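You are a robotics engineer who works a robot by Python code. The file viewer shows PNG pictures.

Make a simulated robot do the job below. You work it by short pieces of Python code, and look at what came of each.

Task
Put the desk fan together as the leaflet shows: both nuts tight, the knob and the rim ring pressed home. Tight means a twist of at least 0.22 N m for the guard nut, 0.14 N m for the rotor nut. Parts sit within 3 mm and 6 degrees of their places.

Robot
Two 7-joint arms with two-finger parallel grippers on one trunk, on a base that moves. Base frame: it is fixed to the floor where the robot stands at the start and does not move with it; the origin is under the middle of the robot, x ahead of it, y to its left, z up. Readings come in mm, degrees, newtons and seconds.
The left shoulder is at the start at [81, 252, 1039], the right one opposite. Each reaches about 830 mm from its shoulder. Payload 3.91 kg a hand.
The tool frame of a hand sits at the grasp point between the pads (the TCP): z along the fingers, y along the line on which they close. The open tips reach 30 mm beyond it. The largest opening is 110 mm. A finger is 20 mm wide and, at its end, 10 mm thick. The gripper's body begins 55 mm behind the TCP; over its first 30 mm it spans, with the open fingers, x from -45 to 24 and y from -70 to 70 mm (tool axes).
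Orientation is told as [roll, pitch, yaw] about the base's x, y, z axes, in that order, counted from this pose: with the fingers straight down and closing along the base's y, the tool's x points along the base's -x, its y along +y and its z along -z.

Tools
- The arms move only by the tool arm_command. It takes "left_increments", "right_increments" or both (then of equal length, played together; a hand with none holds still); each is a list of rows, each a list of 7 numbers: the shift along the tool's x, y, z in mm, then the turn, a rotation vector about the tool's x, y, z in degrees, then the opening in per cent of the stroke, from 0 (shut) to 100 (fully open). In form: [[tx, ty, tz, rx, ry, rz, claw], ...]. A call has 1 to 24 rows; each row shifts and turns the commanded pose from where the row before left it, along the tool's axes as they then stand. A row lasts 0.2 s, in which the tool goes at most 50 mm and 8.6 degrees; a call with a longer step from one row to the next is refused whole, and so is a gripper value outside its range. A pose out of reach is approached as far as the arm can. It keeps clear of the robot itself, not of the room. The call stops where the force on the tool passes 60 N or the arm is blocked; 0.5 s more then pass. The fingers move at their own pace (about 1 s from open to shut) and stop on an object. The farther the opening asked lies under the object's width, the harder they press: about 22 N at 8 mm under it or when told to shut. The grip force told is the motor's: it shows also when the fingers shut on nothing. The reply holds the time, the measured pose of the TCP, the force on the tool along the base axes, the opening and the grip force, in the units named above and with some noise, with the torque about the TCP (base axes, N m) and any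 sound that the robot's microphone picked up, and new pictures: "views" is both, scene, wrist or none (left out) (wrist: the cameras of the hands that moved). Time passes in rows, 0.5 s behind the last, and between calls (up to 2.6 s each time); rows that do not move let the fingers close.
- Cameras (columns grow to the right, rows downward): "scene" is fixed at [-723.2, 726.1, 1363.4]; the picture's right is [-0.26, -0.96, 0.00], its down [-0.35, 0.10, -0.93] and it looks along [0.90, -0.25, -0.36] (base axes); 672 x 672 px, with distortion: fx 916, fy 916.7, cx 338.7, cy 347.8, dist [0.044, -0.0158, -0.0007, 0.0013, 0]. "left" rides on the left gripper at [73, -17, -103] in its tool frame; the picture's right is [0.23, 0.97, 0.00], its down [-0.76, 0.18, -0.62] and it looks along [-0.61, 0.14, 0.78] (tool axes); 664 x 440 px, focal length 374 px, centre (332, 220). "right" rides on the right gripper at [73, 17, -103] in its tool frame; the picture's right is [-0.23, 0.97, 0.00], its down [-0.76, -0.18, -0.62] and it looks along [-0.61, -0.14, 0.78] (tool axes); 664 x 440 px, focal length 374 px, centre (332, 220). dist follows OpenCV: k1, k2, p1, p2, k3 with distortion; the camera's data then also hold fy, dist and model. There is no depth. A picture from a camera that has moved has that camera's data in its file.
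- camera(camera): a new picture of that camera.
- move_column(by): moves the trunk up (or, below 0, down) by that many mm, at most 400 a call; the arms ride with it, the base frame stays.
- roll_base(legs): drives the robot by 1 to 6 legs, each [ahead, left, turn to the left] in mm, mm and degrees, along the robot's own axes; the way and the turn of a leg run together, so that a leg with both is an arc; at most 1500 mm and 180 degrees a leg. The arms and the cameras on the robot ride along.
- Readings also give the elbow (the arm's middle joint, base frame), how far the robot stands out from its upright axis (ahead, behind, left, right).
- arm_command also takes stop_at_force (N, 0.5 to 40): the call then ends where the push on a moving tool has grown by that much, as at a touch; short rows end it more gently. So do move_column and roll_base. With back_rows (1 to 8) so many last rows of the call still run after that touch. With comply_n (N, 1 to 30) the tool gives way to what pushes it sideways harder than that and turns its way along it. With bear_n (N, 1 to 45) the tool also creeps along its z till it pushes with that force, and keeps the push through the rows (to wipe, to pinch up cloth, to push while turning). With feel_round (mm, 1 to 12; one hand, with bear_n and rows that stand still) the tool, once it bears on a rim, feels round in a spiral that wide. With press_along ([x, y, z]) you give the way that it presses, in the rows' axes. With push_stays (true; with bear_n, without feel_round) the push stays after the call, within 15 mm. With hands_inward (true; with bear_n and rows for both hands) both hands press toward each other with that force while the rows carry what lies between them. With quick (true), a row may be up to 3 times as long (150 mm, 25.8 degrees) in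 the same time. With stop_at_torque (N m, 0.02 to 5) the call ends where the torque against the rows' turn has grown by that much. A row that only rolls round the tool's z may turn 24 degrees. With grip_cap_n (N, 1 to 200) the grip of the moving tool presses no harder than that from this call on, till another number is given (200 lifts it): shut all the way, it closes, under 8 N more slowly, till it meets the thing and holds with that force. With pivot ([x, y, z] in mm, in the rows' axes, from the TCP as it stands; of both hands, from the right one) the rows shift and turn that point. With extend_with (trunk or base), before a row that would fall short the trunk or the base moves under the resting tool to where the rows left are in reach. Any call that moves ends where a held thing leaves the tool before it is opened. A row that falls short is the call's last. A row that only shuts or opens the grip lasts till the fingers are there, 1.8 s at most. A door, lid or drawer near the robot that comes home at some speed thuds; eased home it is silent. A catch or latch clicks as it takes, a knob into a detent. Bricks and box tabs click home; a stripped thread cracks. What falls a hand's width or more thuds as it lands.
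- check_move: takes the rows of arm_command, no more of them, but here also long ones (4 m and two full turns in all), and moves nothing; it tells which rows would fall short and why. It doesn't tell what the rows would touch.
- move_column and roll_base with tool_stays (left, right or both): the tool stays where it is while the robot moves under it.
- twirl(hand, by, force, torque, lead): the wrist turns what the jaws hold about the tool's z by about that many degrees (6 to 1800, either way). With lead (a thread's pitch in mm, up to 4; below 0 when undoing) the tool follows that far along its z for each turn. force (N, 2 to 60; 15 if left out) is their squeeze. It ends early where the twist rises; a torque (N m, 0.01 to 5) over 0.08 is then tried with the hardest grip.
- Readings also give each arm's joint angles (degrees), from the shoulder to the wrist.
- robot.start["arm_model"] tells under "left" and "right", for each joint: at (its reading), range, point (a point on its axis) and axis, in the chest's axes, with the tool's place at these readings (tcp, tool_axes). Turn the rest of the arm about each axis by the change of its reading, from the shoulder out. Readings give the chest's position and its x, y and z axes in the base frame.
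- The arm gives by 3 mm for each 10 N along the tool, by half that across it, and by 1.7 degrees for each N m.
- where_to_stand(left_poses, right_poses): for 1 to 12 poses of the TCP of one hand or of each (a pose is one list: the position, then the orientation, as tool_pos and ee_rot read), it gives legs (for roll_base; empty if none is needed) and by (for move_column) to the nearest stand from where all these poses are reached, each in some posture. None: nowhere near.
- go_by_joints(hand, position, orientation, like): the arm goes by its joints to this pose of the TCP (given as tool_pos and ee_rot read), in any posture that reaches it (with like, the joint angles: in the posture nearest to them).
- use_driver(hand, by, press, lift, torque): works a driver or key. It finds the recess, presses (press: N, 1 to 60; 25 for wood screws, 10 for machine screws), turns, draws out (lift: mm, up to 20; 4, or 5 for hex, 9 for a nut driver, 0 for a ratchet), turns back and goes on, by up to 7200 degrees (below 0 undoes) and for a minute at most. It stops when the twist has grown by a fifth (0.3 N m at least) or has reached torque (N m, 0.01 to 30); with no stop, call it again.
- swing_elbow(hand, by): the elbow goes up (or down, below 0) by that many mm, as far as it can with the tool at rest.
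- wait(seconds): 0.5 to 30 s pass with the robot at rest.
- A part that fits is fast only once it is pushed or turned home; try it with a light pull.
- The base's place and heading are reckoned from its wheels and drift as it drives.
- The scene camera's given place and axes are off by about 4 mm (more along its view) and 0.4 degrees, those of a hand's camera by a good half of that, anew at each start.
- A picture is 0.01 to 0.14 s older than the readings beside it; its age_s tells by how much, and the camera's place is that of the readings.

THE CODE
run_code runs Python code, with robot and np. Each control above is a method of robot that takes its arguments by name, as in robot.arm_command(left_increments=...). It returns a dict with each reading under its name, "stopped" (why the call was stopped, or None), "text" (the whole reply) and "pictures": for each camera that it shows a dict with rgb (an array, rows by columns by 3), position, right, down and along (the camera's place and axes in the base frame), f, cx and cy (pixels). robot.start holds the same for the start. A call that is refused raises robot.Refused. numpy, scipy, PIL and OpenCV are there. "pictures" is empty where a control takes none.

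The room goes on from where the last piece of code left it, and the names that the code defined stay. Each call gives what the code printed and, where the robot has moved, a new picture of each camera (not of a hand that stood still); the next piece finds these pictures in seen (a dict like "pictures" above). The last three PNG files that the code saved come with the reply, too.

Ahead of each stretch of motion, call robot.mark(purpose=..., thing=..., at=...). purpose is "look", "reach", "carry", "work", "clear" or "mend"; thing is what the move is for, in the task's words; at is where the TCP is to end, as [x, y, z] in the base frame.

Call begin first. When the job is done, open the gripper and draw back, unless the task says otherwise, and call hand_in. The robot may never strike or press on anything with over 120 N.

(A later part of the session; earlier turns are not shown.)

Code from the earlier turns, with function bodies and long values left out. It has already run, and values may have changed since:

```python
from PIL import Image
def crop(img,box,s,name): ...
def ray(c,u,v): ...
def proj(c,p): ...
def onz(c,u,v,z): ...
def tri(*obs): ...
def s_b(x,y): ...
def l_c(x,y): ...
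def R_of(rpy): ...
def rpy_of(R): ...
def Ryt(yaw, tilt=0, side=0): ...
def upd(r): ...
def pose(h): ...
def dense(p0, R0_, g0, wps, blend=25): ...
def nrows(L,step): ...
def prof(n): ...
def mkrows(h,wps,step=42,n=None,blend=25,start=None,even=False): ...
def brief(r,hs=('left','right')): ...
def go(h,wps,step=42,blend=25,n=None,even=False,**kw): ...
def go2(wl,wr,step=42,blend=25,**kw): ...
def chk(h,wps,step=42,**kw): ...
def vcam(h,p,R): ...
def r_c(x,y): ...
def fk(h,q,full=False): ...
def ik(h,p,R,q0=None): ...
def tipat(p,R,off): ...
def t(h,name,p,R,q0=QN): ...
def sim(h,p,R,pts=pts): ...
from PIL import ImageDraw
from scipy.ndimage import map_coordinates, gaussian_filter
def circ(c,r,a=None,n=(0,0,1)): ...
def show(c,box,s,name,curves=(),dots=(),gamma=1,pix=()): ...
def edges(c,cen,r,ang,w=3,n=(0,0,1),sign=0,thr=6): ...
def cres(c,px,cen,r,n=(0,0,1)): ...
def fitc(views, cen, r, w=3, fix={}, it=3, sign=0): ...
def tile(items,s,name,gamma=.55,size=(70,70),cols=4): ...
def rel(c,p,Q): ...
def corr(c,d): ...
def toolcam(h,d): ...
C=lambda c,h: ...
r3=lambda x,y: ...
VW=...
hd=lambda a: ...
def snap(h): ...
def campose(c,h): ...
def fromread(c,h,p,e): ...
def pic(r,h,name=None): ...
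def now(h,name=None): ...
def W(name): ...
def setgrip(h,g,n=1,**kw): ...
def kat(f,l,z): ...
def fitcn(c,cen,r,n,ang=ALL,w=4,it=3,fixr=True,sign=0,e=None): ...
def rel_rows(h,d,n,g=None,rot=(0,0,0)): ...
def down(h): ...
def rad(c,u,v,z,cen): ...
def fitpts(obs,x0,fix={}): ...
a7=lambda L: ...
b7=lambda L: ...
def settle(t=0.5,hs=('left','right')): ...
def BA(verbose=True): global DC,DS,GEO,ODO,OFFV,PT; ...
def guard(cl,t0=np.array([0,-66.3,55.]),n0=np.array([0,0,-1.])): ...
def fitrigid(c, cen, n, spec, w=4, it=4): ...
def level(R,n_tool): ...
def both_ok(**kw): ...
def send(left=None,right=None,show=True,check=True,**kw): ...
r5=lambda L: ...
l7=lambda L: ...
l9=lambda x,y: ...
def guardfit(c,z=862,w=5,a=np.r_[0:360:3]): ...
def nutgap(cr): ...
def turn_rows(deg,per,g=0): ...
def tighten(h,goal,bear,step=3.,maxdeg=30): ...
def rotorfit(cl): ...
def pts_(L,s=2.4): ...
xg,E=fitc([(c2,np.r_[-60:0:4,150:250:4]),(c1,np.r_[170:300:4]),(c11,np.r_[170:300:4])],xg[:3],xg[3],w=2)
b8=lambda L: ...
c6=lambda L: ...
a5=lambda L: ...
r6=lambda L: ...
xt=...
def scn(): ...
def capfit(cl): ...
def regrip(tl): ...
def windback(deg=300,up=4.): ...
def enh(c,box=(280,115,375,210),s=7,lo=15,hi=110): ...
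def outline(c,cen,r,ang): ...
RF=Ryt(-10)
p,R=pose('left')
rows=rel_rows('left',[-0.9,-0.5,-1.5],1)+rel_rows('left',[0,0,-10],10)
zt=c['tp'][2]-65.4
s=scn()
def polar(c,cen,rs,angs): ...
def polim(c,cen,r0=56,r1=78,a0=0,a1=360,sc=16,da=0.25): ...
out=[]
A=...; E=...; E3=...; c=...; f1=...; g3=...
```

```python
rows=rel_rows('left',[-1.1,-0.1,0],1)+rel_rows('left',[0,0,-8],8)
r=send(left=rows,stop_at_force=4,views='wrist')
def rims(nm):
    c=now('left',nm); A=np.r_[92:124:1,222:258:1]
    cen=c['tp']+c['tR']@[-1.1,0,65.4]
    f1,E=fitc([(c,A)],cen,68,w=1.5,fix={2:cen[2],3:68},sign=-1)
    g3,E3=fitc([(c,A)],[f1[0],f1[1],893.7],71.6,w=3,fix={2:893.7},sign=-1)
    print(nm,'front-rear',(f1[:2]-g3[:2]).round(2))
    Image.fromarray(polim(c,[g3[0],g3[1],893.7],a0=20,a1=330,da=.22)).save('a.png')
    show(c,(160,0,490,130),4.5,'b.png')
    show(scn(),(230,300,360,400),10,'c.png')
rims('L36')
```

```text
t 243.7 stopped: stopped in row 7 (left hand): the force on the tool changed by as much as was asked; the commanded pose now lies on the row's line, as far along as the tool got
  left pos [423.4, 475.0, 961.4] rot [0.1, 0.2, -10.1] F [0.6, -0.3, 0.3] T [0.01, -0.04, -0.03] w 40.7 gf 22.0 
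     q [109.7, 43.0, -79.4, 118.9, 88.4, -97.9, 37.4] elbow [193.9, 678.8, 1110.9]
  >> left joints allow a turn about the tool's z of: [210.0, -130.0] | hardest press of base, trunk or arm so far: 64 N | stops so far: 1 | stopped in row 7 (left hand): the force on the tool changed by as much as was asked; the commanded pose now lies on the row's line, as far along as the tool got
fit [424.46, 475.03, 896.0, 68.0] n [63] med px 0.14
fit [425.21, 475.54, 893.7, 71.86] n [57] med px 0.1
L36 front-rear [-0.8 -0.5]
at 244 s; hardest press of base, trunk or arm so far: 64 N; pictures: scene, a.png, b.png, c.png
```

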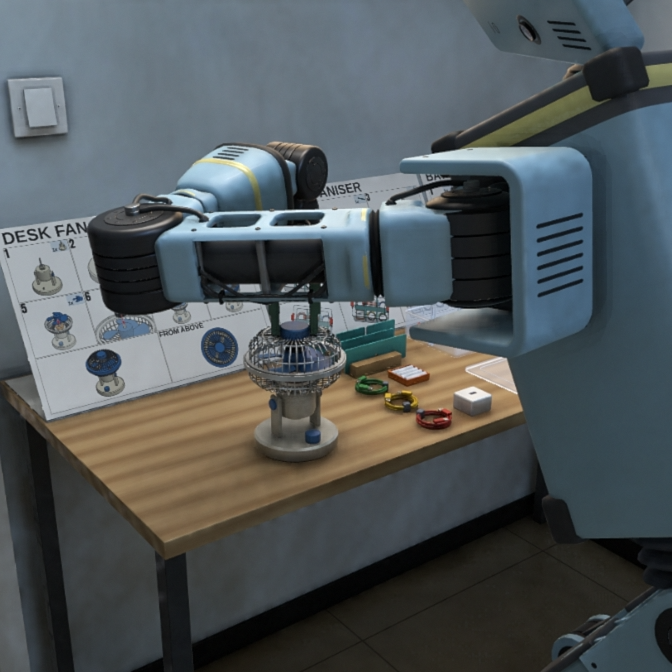

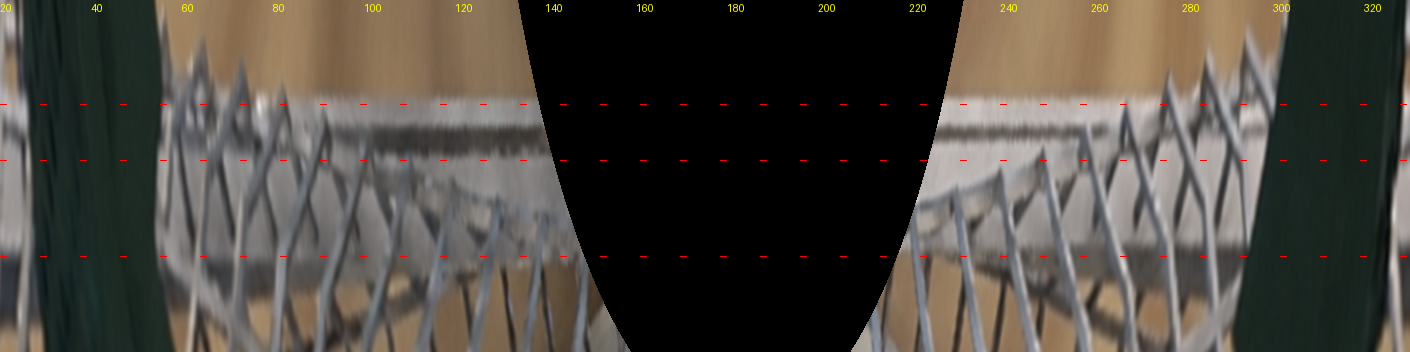

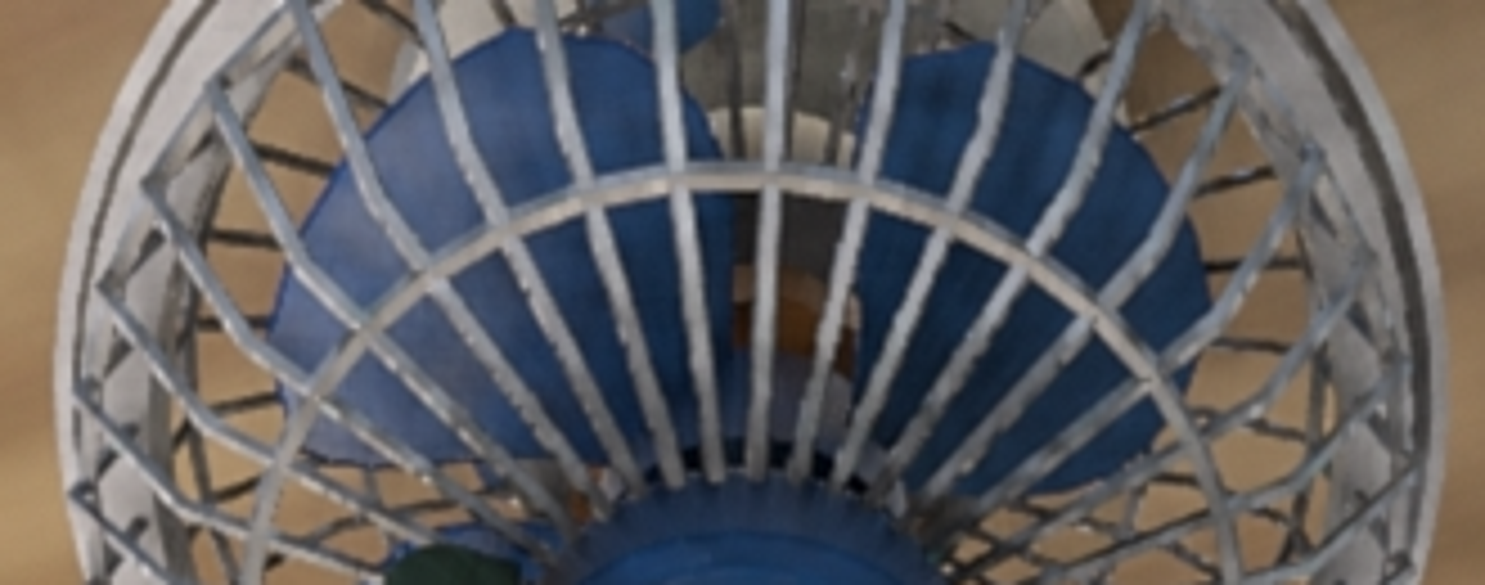

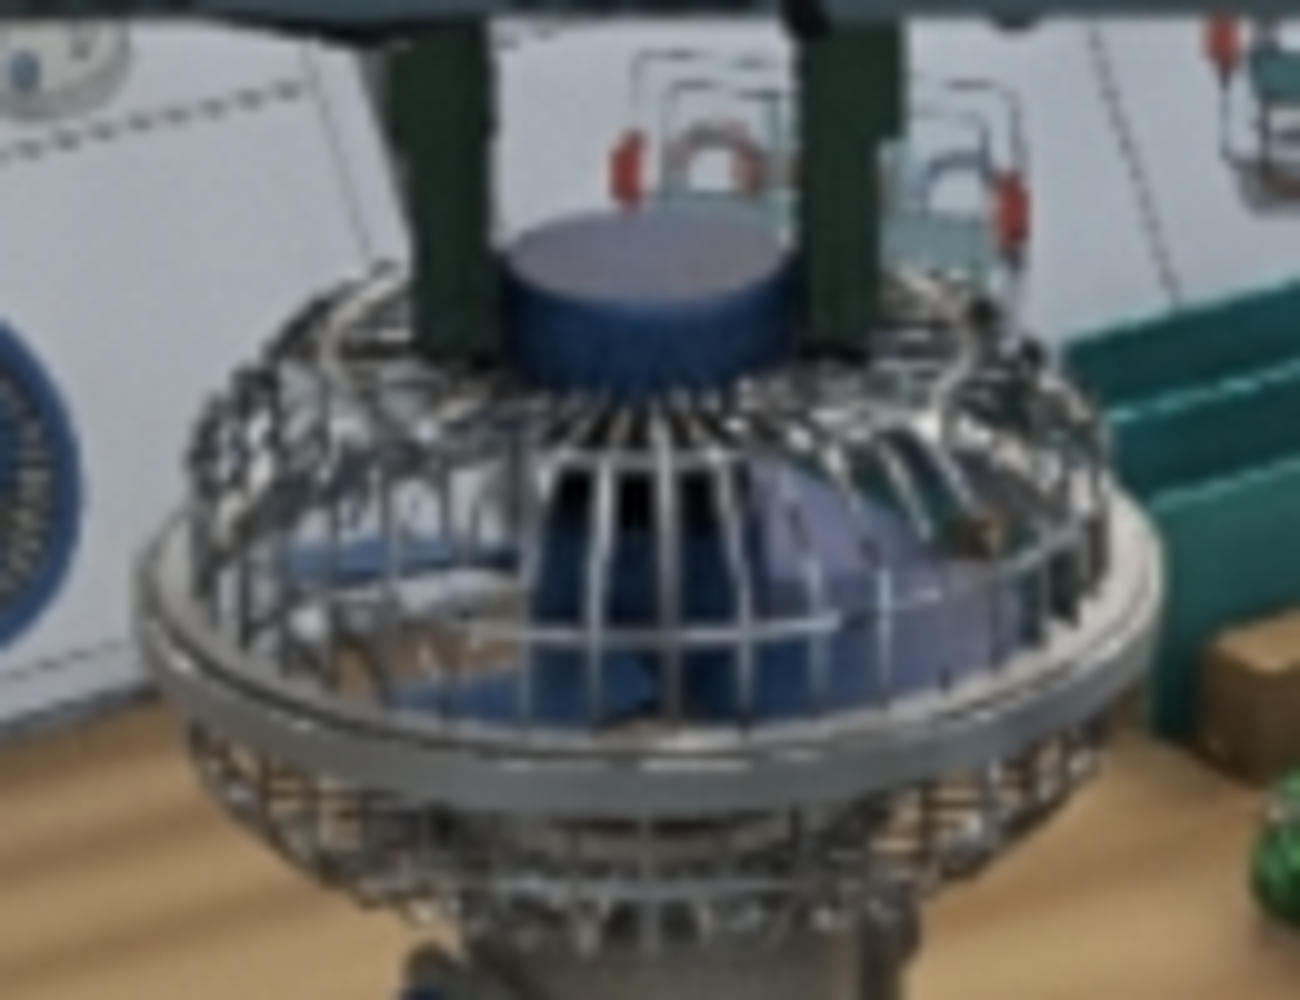

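```python
FA=np.array([425.0,475.2,0])
PW=FA+125*hd(110)+[0,0,985]; RLp=Ryt(-70)
t('left','wait',PW,RLp); t('left','press',FA+76*hd(110)+[0,0,927],RLp); t('right','press',FA+76*hd(-70)+[0,0,927],Ryt(20))
robot.mark(purpose='clear',thing='front guard',at=PW.round(1).tolist())
r=setgrip('left',47)
p,R=pose('left')
r=go('left',[(p+[0,0,32],RF,47),(FA+60*hd(110)+[0,0,1000],Ryt(-40),25),(PW,RLp,0)],step=40,blend=20,views='wrist')
c=now('left','L37')
show(c,(130,0,530,280),3.5,'a.png',[circ(FA+[0,0,893.7],71.5),circ(FA+[0,0,893.7],68),circ(FA+[0,0,937.3],20.7)])
show(scn(),(230,300,360,400),10,'c.png')
```

```text
left wait [130.2  60.8 -99.5 116.1  96.8 -89.2 -43. ] 0.0 elbow [  95.   705.7 1176. ]
left press [ 126.1   54.  -105.1  118.4   91.3  -80.8  -34.2] 0.0 elbow [ 135.6  700.  1165.2]
right press [117.6  -1.9 -94.4  88.7  91.1 -85.6  98.2] 0.0 elbow [ 569.6  119.7 1140.2]
t 244.2 stopped: None
  left pos [423.4, 475.0, 961.4] rot [0.1, 0.2, -10.1] F [0.5, -0.9, 0.3] T [-0.02, -0.02, 0.04] w 51.9 gf 0.3 
     q [109.7, 43.0, -79.4, 118.9, 88.4, -97.9, 37.4] elbow [193.9, 678.8, 1110.9]
  >> left joints allow a turn about the tool's z of: [210.0, -130.0] | hardest press of base, trunk or arm so far: 64 N | stops so far: 1
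t 247.1 stopped: None
  left pos [381.9, 592.8, 984.0] rot [0.0, -0.6, -69.7] F [0.4, -0.1, -0.6] T [-0.06, -0.02, 0.01] w 0.0 gf 15.3 
     q [110.2, 60.6, -74.7, 116.1, 91.5, -99.6, -42.2] elbow [101.8, 707.0, 1122.8]
  >> left joints allow a turn about the tool's z of: [130.0, -210.0] | hardest press of base, trunk or arm so far: 64 N | stops so far: 1
at 247 s; hardest press of base, trunk or arm so far: 64 N; pictures: scene, left, a.png, c.png
```

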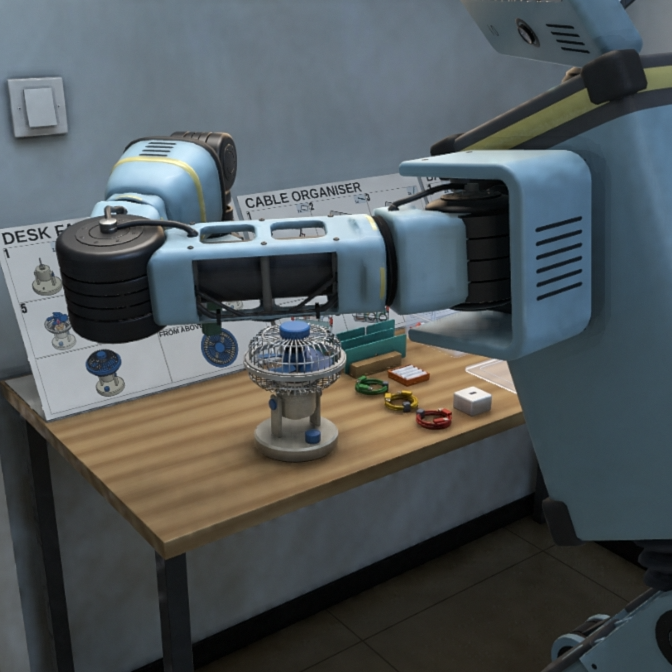

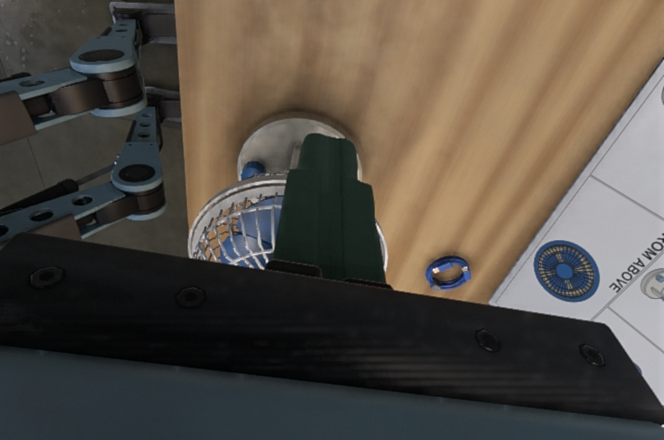

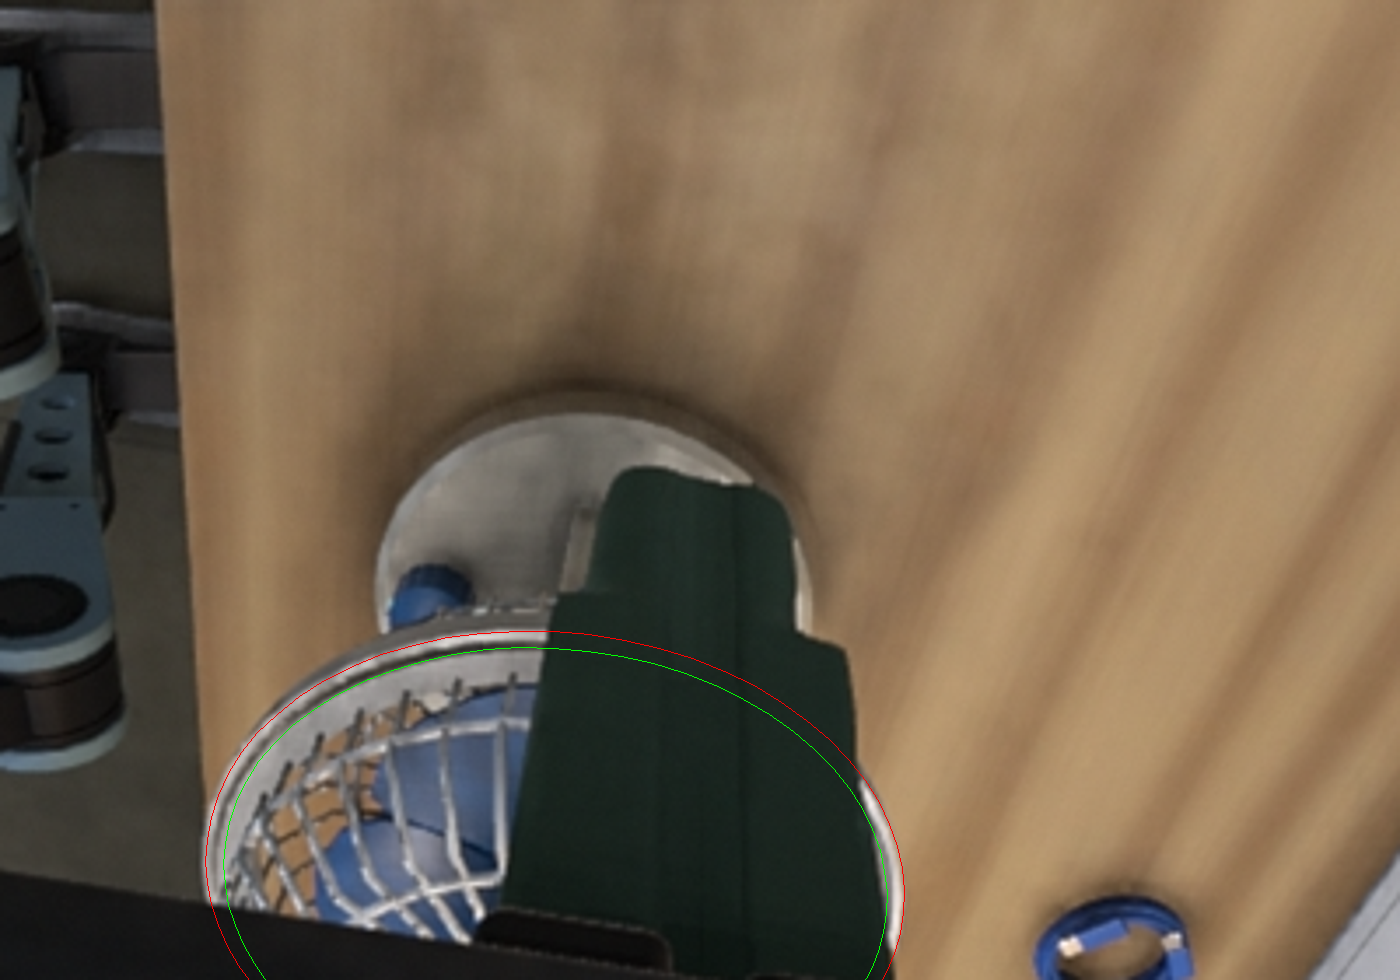

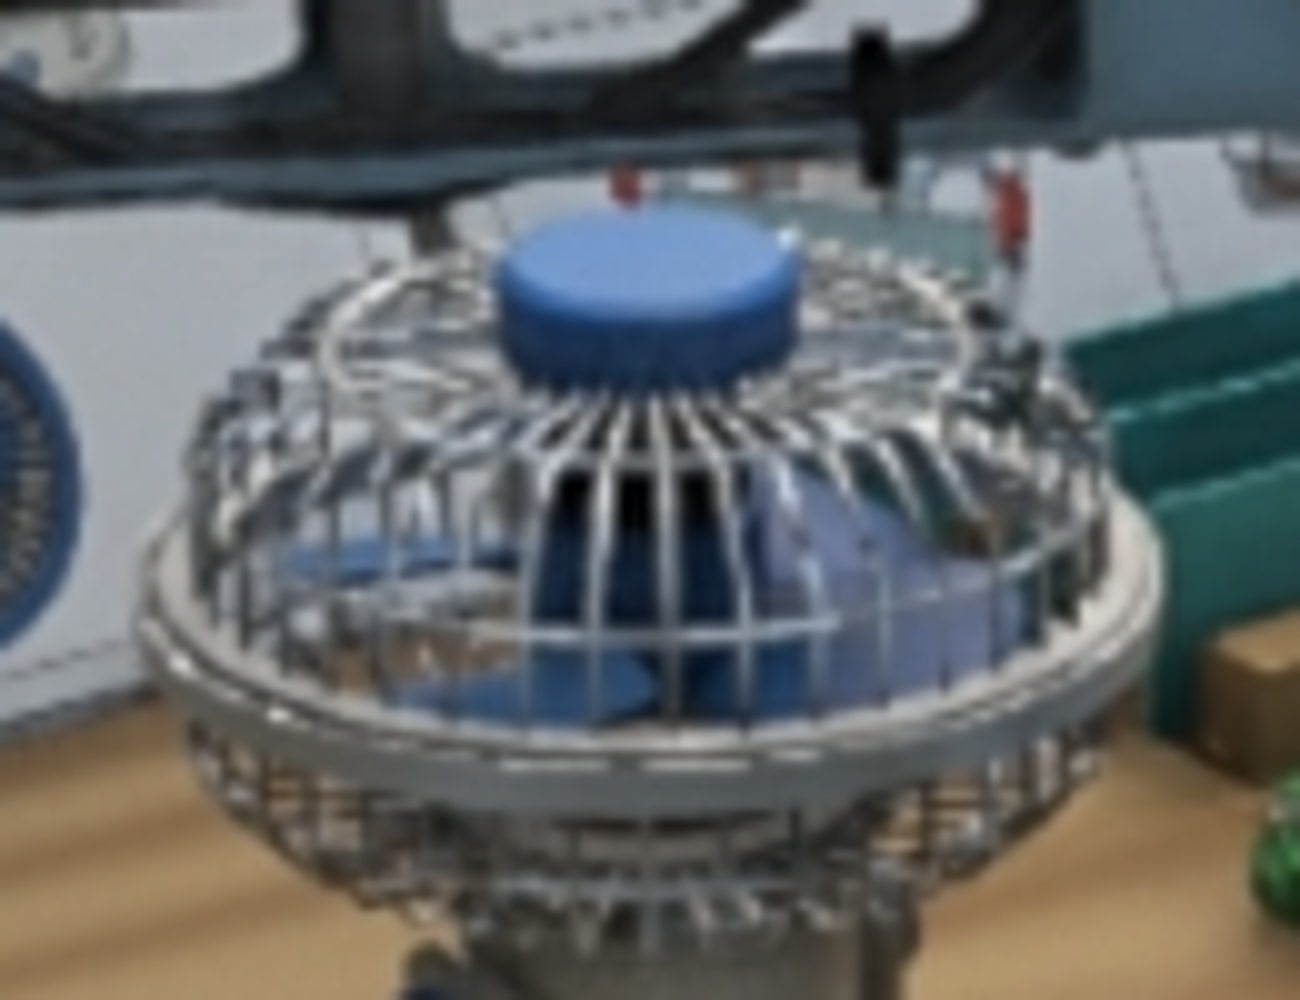

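```python
c=now('right','R26'); print(xg,xt,c['tp'])
RC=np.array([897.9,-244.3,772.3])
show(c,(0,0,664,440),2,'a.png',[circ(RC,75),circ(RC,66),circ(np.array([881,-233,839]),29.4)],dots=[RC+70.5*hd(217)])
q=proj(c,RC)[0]; print(q)
show(c,(int(q[0])-120,max(0,int(q[1])-100),int(q[0])+120,int(q[1])+90),5.5,'b.png')
print([ (n,W(n)['tp']) for n in VW if n.startswith('R') and 'tp' in W(n)])
```

```text
[ 897.9 -244.3  772.2   75. ] [ 880.5 -232.6  758.7   29.4] [ 811.8 -257.3  971.9]
[432.3  79.9]
[('R6', array([547.2, 373. , 792. ])), ('R7', array([379.1, 441.3, 835.5])), ('R7b', array([379.4, 441.1, 835.8])), ('R8', array([385.3, 446.5, 832.9])), ('R9', array([ 591.8,   40.1, 1008.9])), ('R10', array([ 626. ,  -99.5, 1013.7])), ('R11', array([ 701.5, -372.8,  884.7])), ('R12', array([ 715.6, -387.8,  794.8])), ('R13', array([ 715.5, -387.9,  795. ])), ('R14', array([ 675.8, -199.2, 1006.1])), ('R15', array([424.1, 469.8, 959.4])), ('R16', array([424.7, 473.9, 913. ])), ('R17', array([424.3, 472.9, 902.5])), ('R18', array([424.6, 474.6, 899.6])), ('R19', array([425.5, 474.4, 897. ])), ('R20', array([425.3, 473.7, 896.6])), ('R21', array([425.1, 473.7, 896.2])), ('R22', array([425.8, 473.7, 896.8])), ('R23', array([425.7, 473.8, 896.6])), ('R24', array([598.1, 199.5, 984. ])), ('R25', array([ 810.6, -256.6,  970.2])), ('R26', array([ 811.8, -257.3,  971.9]))]
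at 247 s; hardest press of base, trunk or arm so far: 64 N; pictures: a.png, b.png
```

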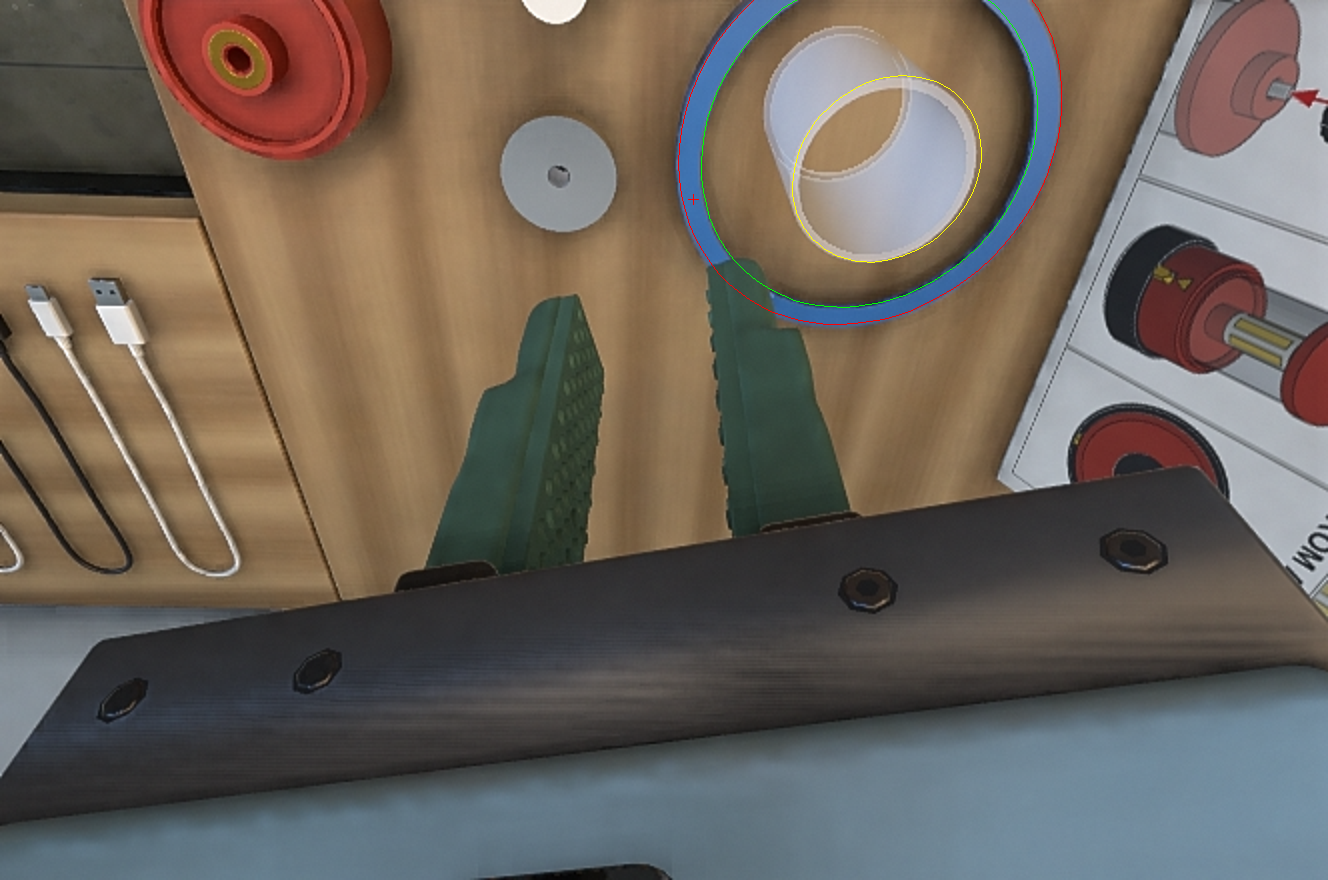

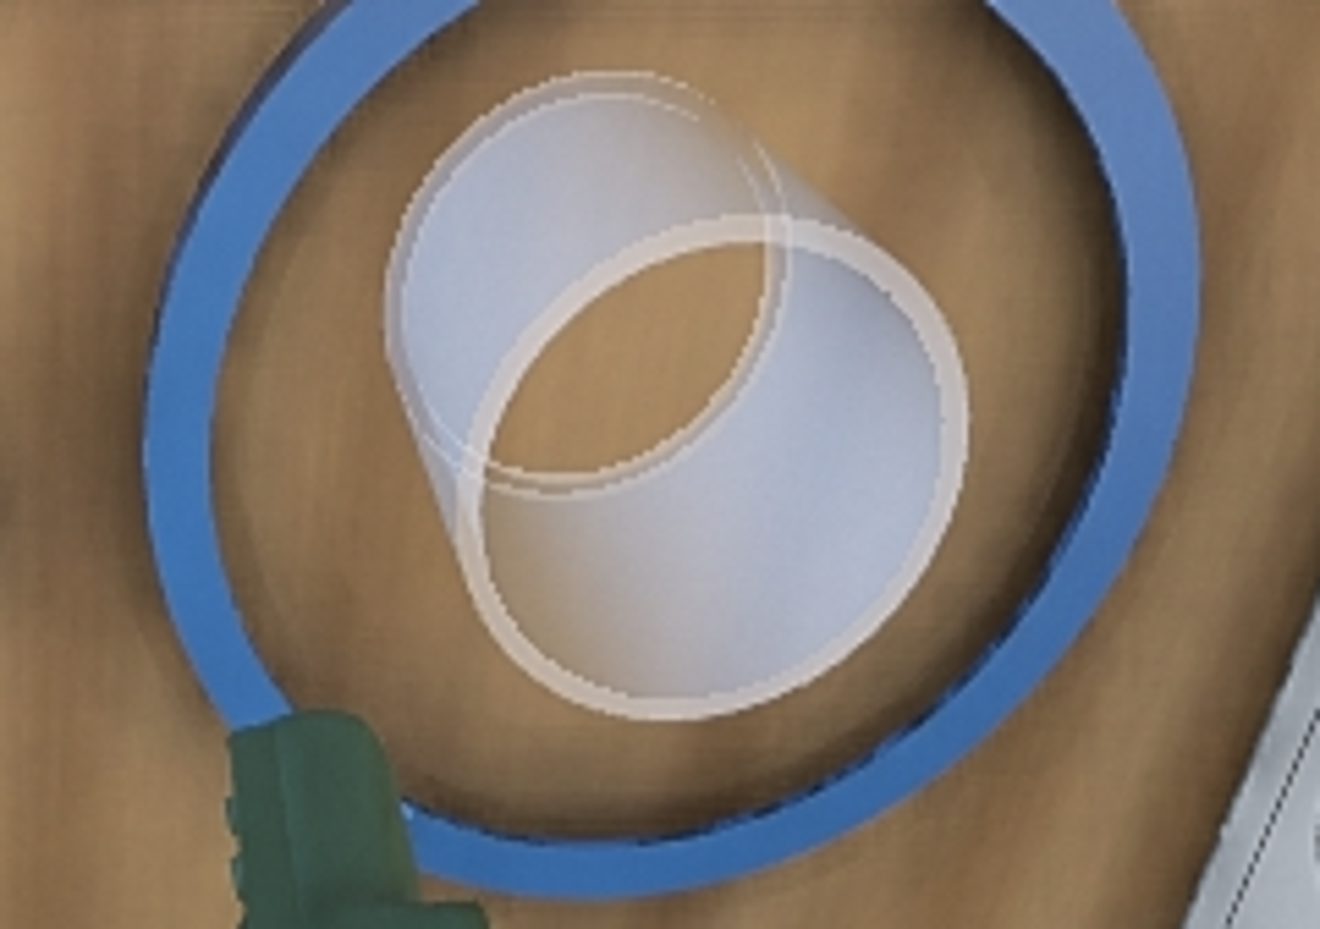

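```python
th=232; RRg=Ryt(th-270); GP=RC+70.3*hd(th); GP[2]=796.2
print(GP, np.linalg.norm(GP[:2]-xt[:2])-29.4)
t('right','grip',GP,RRg); t('right','lift',GP+[0,0,130],RRg); t('right','lift2',GP+[-30,30,200],RRg)
wps=[(GP+[0,0,105],RRg,20),(GP+[0,0,35],RRg,20)]
chk('right',wps+[(GP,RRg,20)])
robot.mark(purpose='reach',thing='rim ring',at=GP.round(1).tolist())
r=go('right',wps,step=34,blend=22,views='wrist')
c=now('right','R27')
x1,E1=fitc([(c,np.r_[0:360:2])],RC,66,w=4,fix={3:66})
x2,E2=fitc([(c,np.r_[0:360:2])],RC,75,w=4,fix={3:75})
show(c,(0,0,664,440),2,'a.png',[circ(x2[:3],75),circ(x1[:3],66),circ(np.array([880.5,-232.6,839]),29.4)],dots=[GP-[0,0,24]])
```

```text
[ 854.6 -299.7  796.2] 42.49413352586726
right grip [ 98.8  66.8 -96.   39.2 103.5 -70.2  36.2] 0.0 elbow [ 564.3 -261.2 1083.5]
right lift [ 121.8   73.8 -102.2   50.2   95.9  -85.    41.7] 0.0 elbow [ 547.1 -289.8 1139.7]
right lift2 [ 134.7   79.8 -102.9   66.6   91.   -95.5   52.2] 0.0 elbow [ 520.9 -315.8 1156.4]
7 rows: every row is in reach
t 249.0 stopped: None
  right pos [853.0, -298.0, 831.0] rot [-0.2, 0.0, -38.1] F [0.1, 0.0, -0.1] T [-0.01, 0.05, 0.01] w 22.4 gf 0.2 
     q [101.8, 69.9, -93.8, 44.4, 99.2, -74.2, 39.3] elbow [559.5, -277.1, 1102.2]
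  >> right joints allow a turn about the tool's z of: [130.0, -210.0] | hardest press of base, trunk or arm so far: 64 N | stops so far: 1
fit [896.02, -243.93, 772.52, 66.0] n [103] med px 0.11
fit [895.37, -243.96, 773.62, 75.0] n [94] med px 0.16
at 249 s; hardest press of base, trunk or arm so far: 64 N; pictures: scene, right, a.png
```

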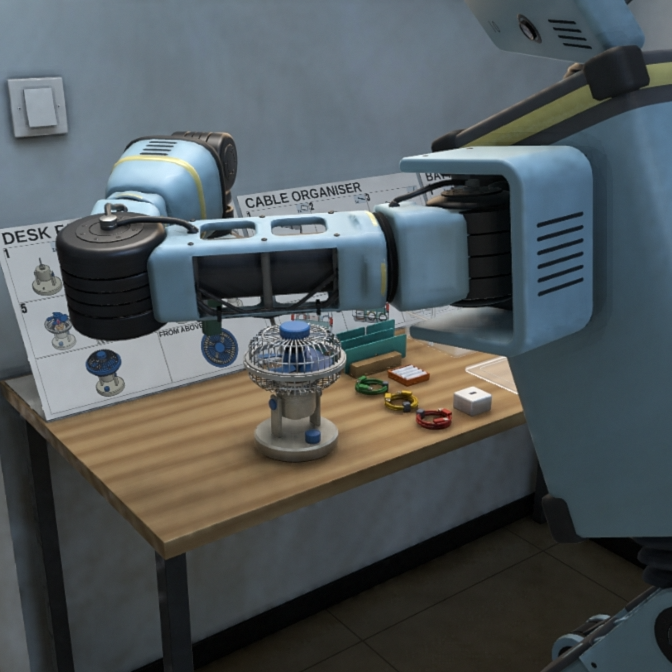

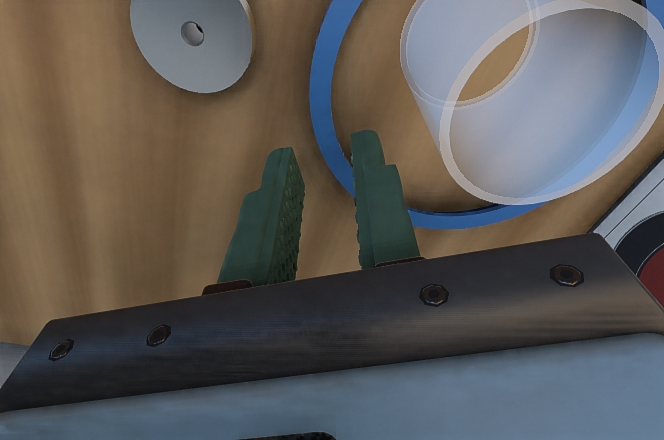

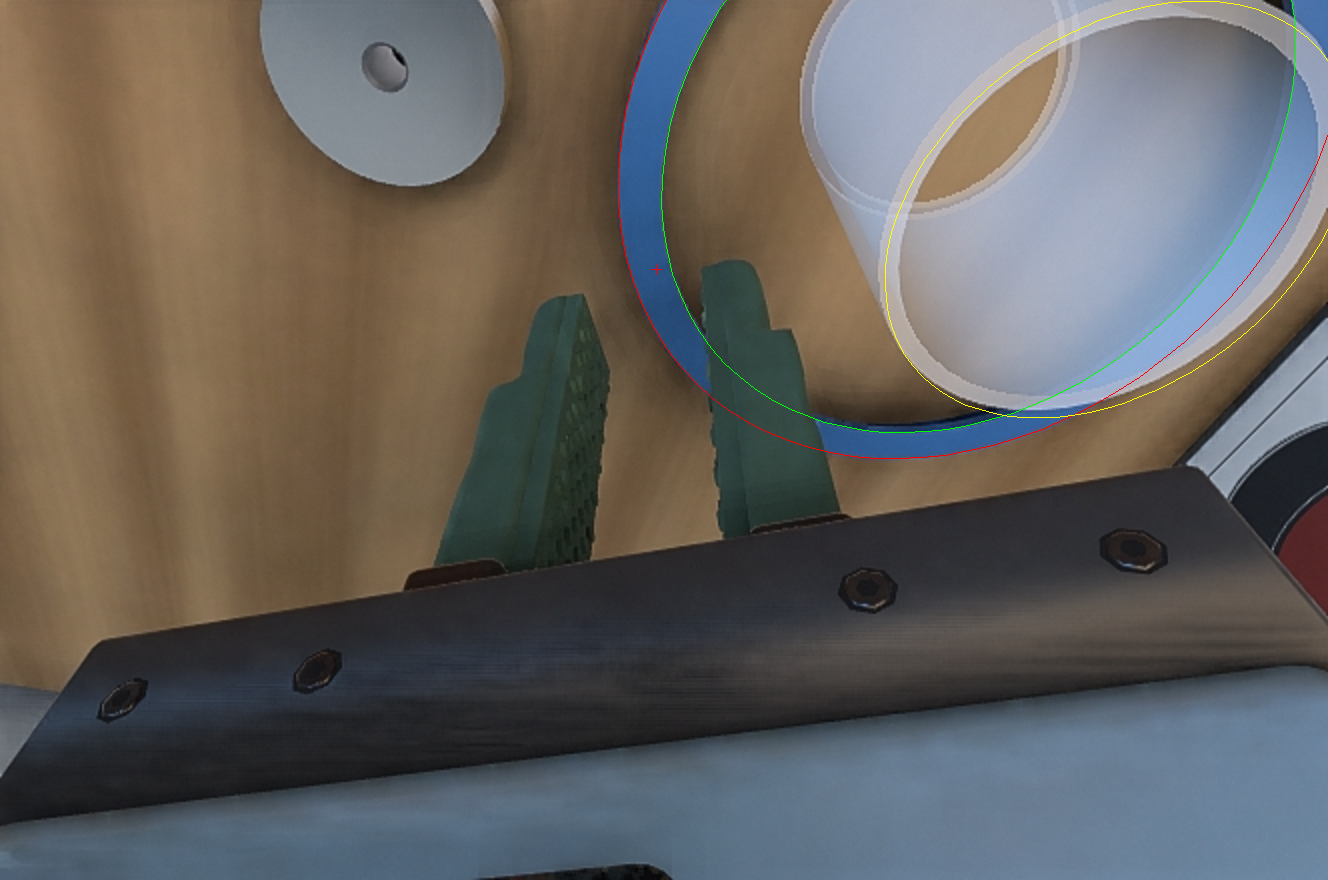

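```python
RC=np.array([895.8,-243.9,772.6]); GP=RC+70.1*hd(th); GP[2]=796.0
r=go('right',[(GP,RRg,17)],step=16,views='wrist')
c=now('right','R28')
x1,E1=fitc([(c,np.r_[0:360:2])],RC,66,w=4,fix={3:66})
print('in tool',(c['tR'].T@(x1[:3]-c['tp'])).round(2))
d=c['tR'].T@(x1[:3]-c['tp'])
assert abs(d[1]-70.1)<3.5 and 21<d[2]<26.5, d
r=setgrip('right',0,views='wrist')
c=now('right','R29')
rc,rn,E=fitrigid(c,x1[:3],(0,0,1),[(66,0,np.r_[0:360:2],0),(75,0,np.r_[0:360:2],0)],w=3)
show(c,(0,0,664,440),2,'a.png',[circ(rc,75,n=rn),circ(rc,66,n=rn)],pix=E)
```

```text
t 250.0 stopped: None
  right pos [852.8, -299.4, 795.9] rot [0.0, 0.1, -38.1] F [0.6, 0.0, -0.9] T [0.03, 0.01, -0.02] w 19.3 gf 0.1 
     q [96.4, 66.5, -92.7, 38.8, 101.9, -70.7, 36.3] elbow [563.1, -261.8, 1082.1]
  >> right joints allow a turn about the tool's z of: [130.0, -200.0] | hardest press of base, trunk or arm so far: 64 N | stops so far: 1
fit [895.35, -243.46, 773.46, 66.0] n [60] med px 0.19
in tool [ 1.  70.3 22.4]
t 250.6 stopped: None
  right pos [853.2, -301.4, 796.8] rot [0.3, 0.3, -38.2] F [-0.4, 0.1, -0.3] T [-0.02, 0.0, 0.03] w 9.2 gf 22.3 
     q [96.3, 66.6, -92.4, 38.6, 102.2, -70.7, 35.9] elbow [560.1, -260.5, 1079.9]
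  >> right joints allow a turn about the tool's z of: [130.0, -200.0] | hardest press of base, trunk or arm so far: 64 N | stops so far: 1
cen [895.59, -244.53, 777.78] n [0.056, -0.052, 0.997] tilt 4.4 med 0.33 [59, 43]
   in tool [1.75, 70.8, 19.4] [-0.071, -0.001, -0.997]
at 251 s; hardest press of base, trunk or arm so far: 64 N; pictures: scene, right, a.png
```

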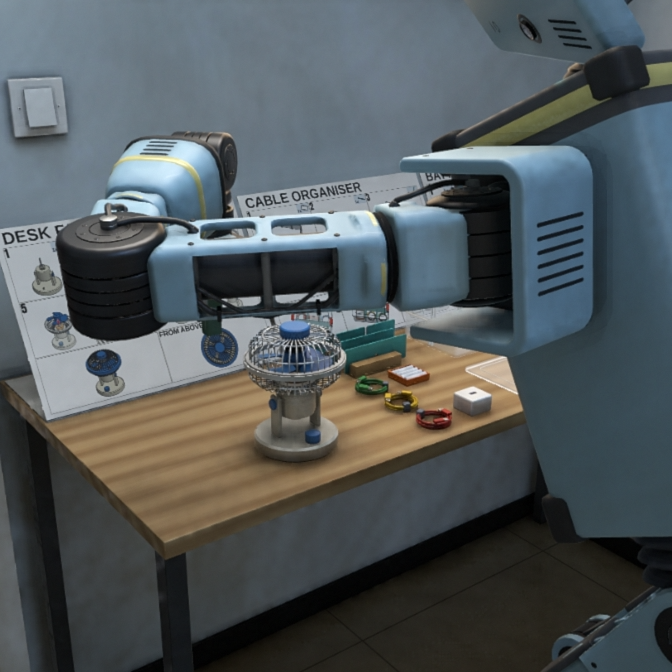

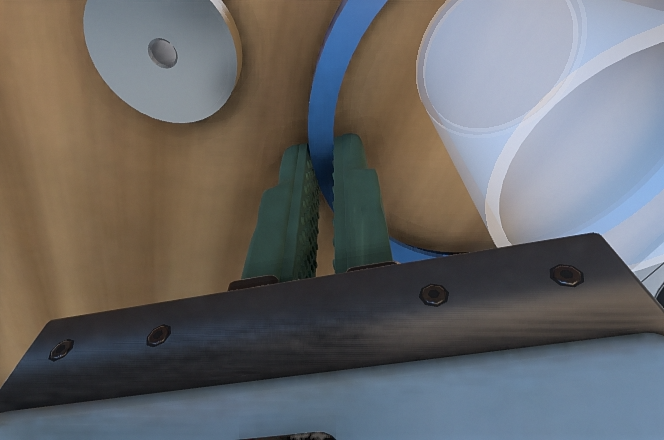

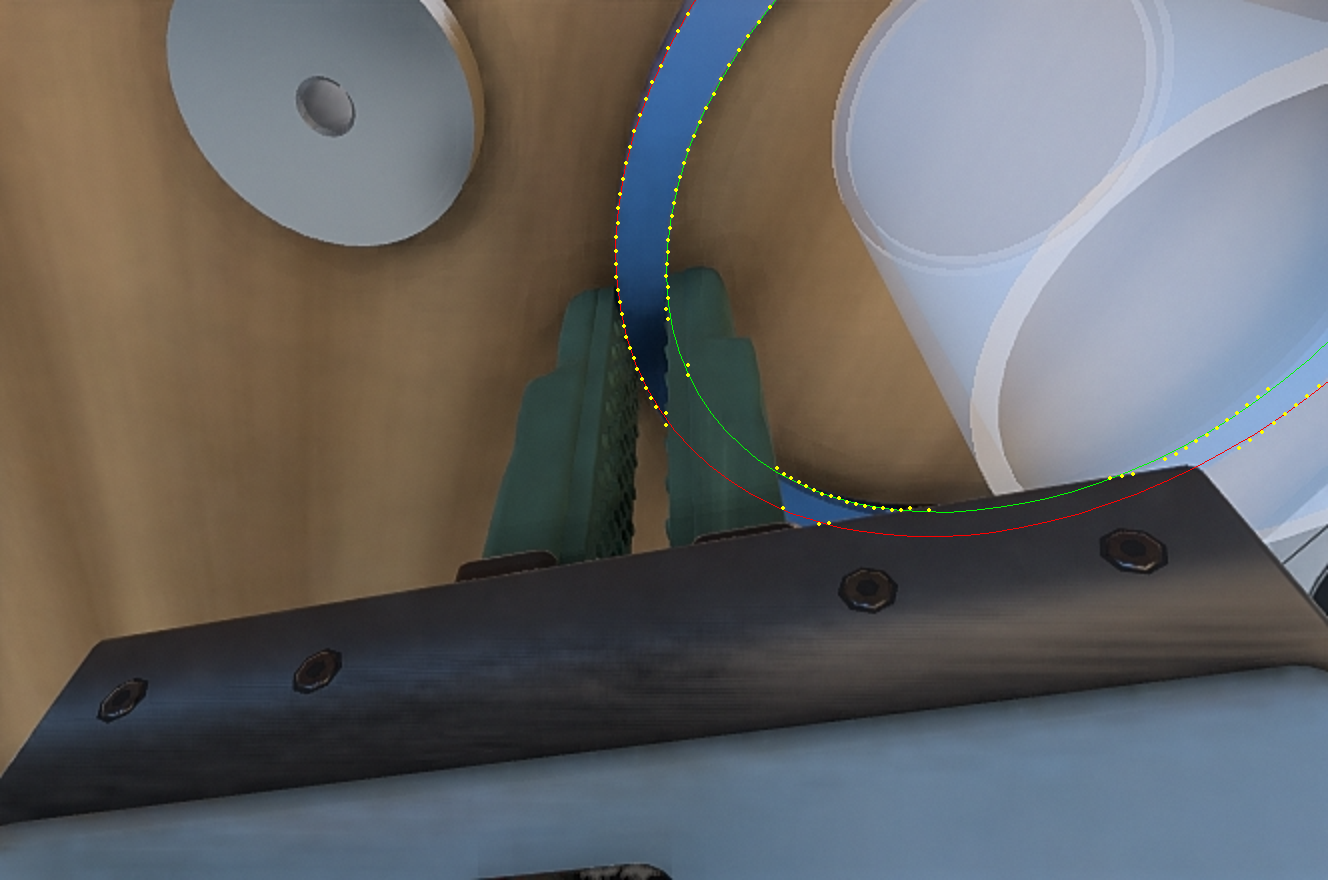

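```python
robot.mark(purpose='carry',thing='rim ring',at=(FA+70.3*hd(-70)+[0,0,940]).round(1).tolist())
p,R=pose('right')
r=go('right',[(p+[0,0,125],R)],step=20,views='wrist')
c=now('right','R30')
show(c,(0,0,664,440),2,'a.png',[circ(c['tp']+c['tR']@[1,70.3,22.5],75),circ(c['tp']+c['tR']@[1,70.3,22.5],66)])
```

```text
t 252.8 stopped: None
  right pos [853.0, -299.1, 920.0] rot [0.3, 0.3, -38.2] F [-0.5, -0.2, -0.1] T [-0.03, 0.0, 0.05] w 9.1 gf 22.1 
     q [113.2, 74.2, -91.5, 50.6, 92.7, -85.8, 42.1] elbow [546.7, -290.7, 1129.6]
  >> right joints allow a turn about the tool's z of: [130.0, -210.0] | hardest press of base, trunk or arm so far: 64 N | stops so far: 1
at 253 s; hardest press of base, trunk or arm so far: 64 N; pictures: scene, right, a.png
```

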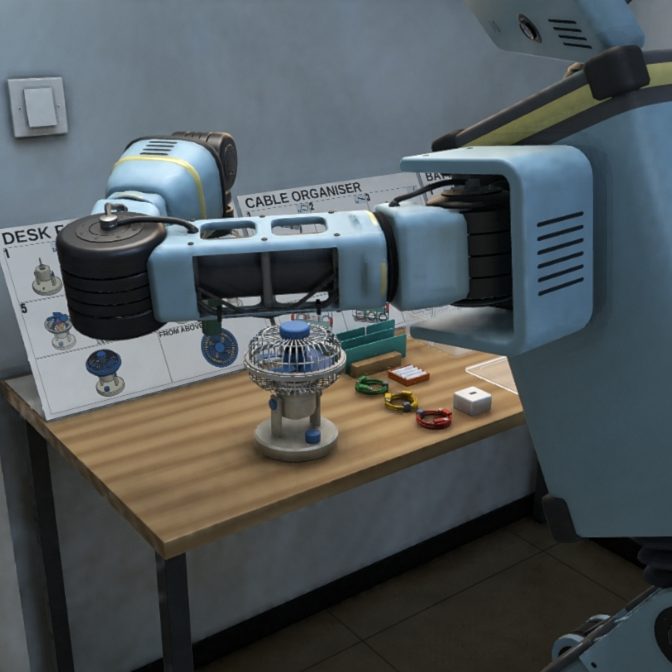

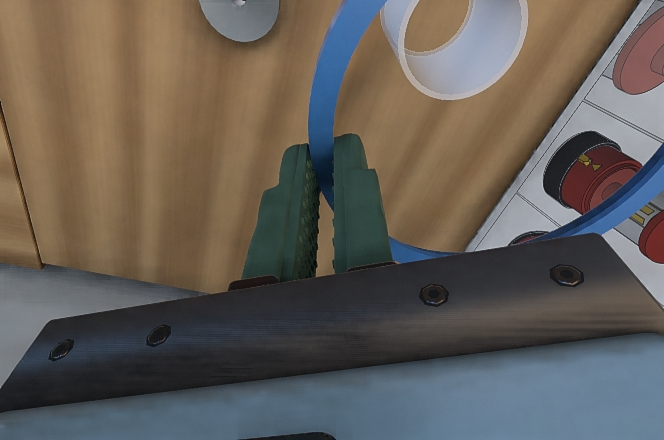

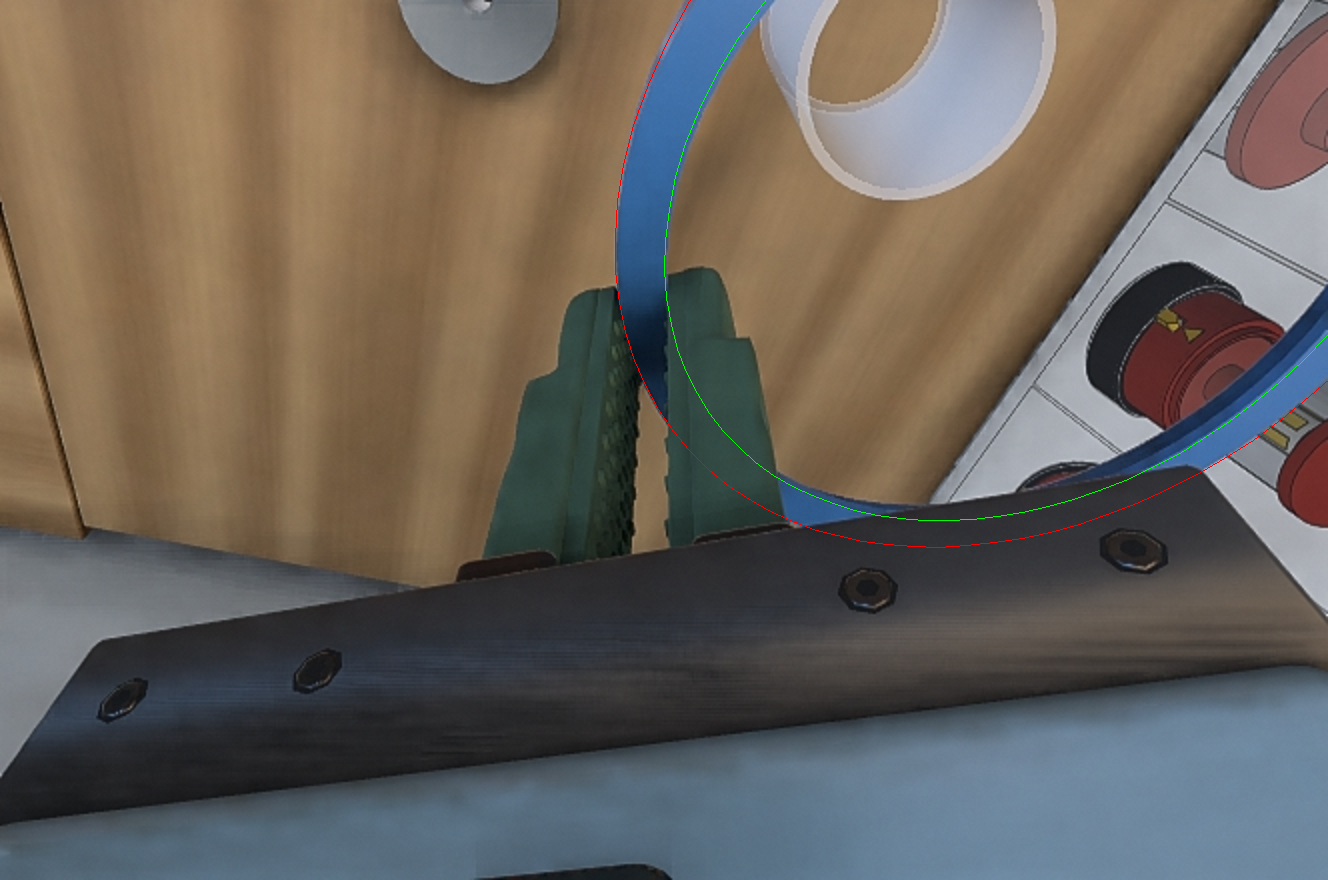

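```python
def ringfit(c,ct=(1,70.3,23.),nt=(0,0,-1.),w=4):
    # angles in the tool frame -> world angles
    R=c['tR']; yaw=np.degrees(np.arctan2(R[1,1],R[0,1]))  # heading of tool +y
    near=yaw+np.r_[118:170:1.5]; mid=yaw+np.r_[228:250:1.5]; far=yaw+np.r_[-62:-35:1.]
    spec=[(66,0,np.r_[near,mid],0),(75,0,np.r_[yaw+np.r_[150:200:1.5],far],0),(66,0,far,0),(72.3,-13,far,0)]
    return fitrigid(c,c['tp']+R@np.array(ct),R@np.array(nt),spec,w=w)
c=W('R30'); rc,rn,E=ringfit(c,(2,70.3,23),(-0.02,0.01,-1))
show(c,(280,0,664,290),3.6,'a.png',[circ(rc,75,n=rn),circ(rc,66,n=rn),circ(rc-13*rn,72.3,n=rn),circ(rc-13*rn,75,n=rn)],pix=E)
RP=Ryt(20); PP=FA+70.3*hd(-70)
t('right','hov',PP+[0,0,1000],RP); t('right','low',PP+[0,0,935],RP)
wps=[([800,-215,990],Ryt(-32)),([600,150,1005],Ryt(0)),(PP+[0,0,1000],RP)]
_=chk('right',wps,step=48,blend=50)
```

```text
cen [896.99, -244.53, 896.8] n [0.006, -0.016, 1.0] tilt 1.0 med 0.37 [33, 52, 26, 18]
   in tool [-0.94, 69.96, 23.56] [-0.009, -0.004, -1.0]
right hov [124.4  -2.8 -89.6  86.5  97.8 -90.5  97.1] 0.0 elbow [ 562.5  122.1 1183.5]
right low [118.   -2.9 -93.8  87.2  91.6 -86.2  97.7] 0.0 elbow [ 565.   123.7 1144.7]
23 rows: every row is in reach
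at 253 s; hardest press of base, trunk or arm so far: 64 N; pictures: scene, a.png
```

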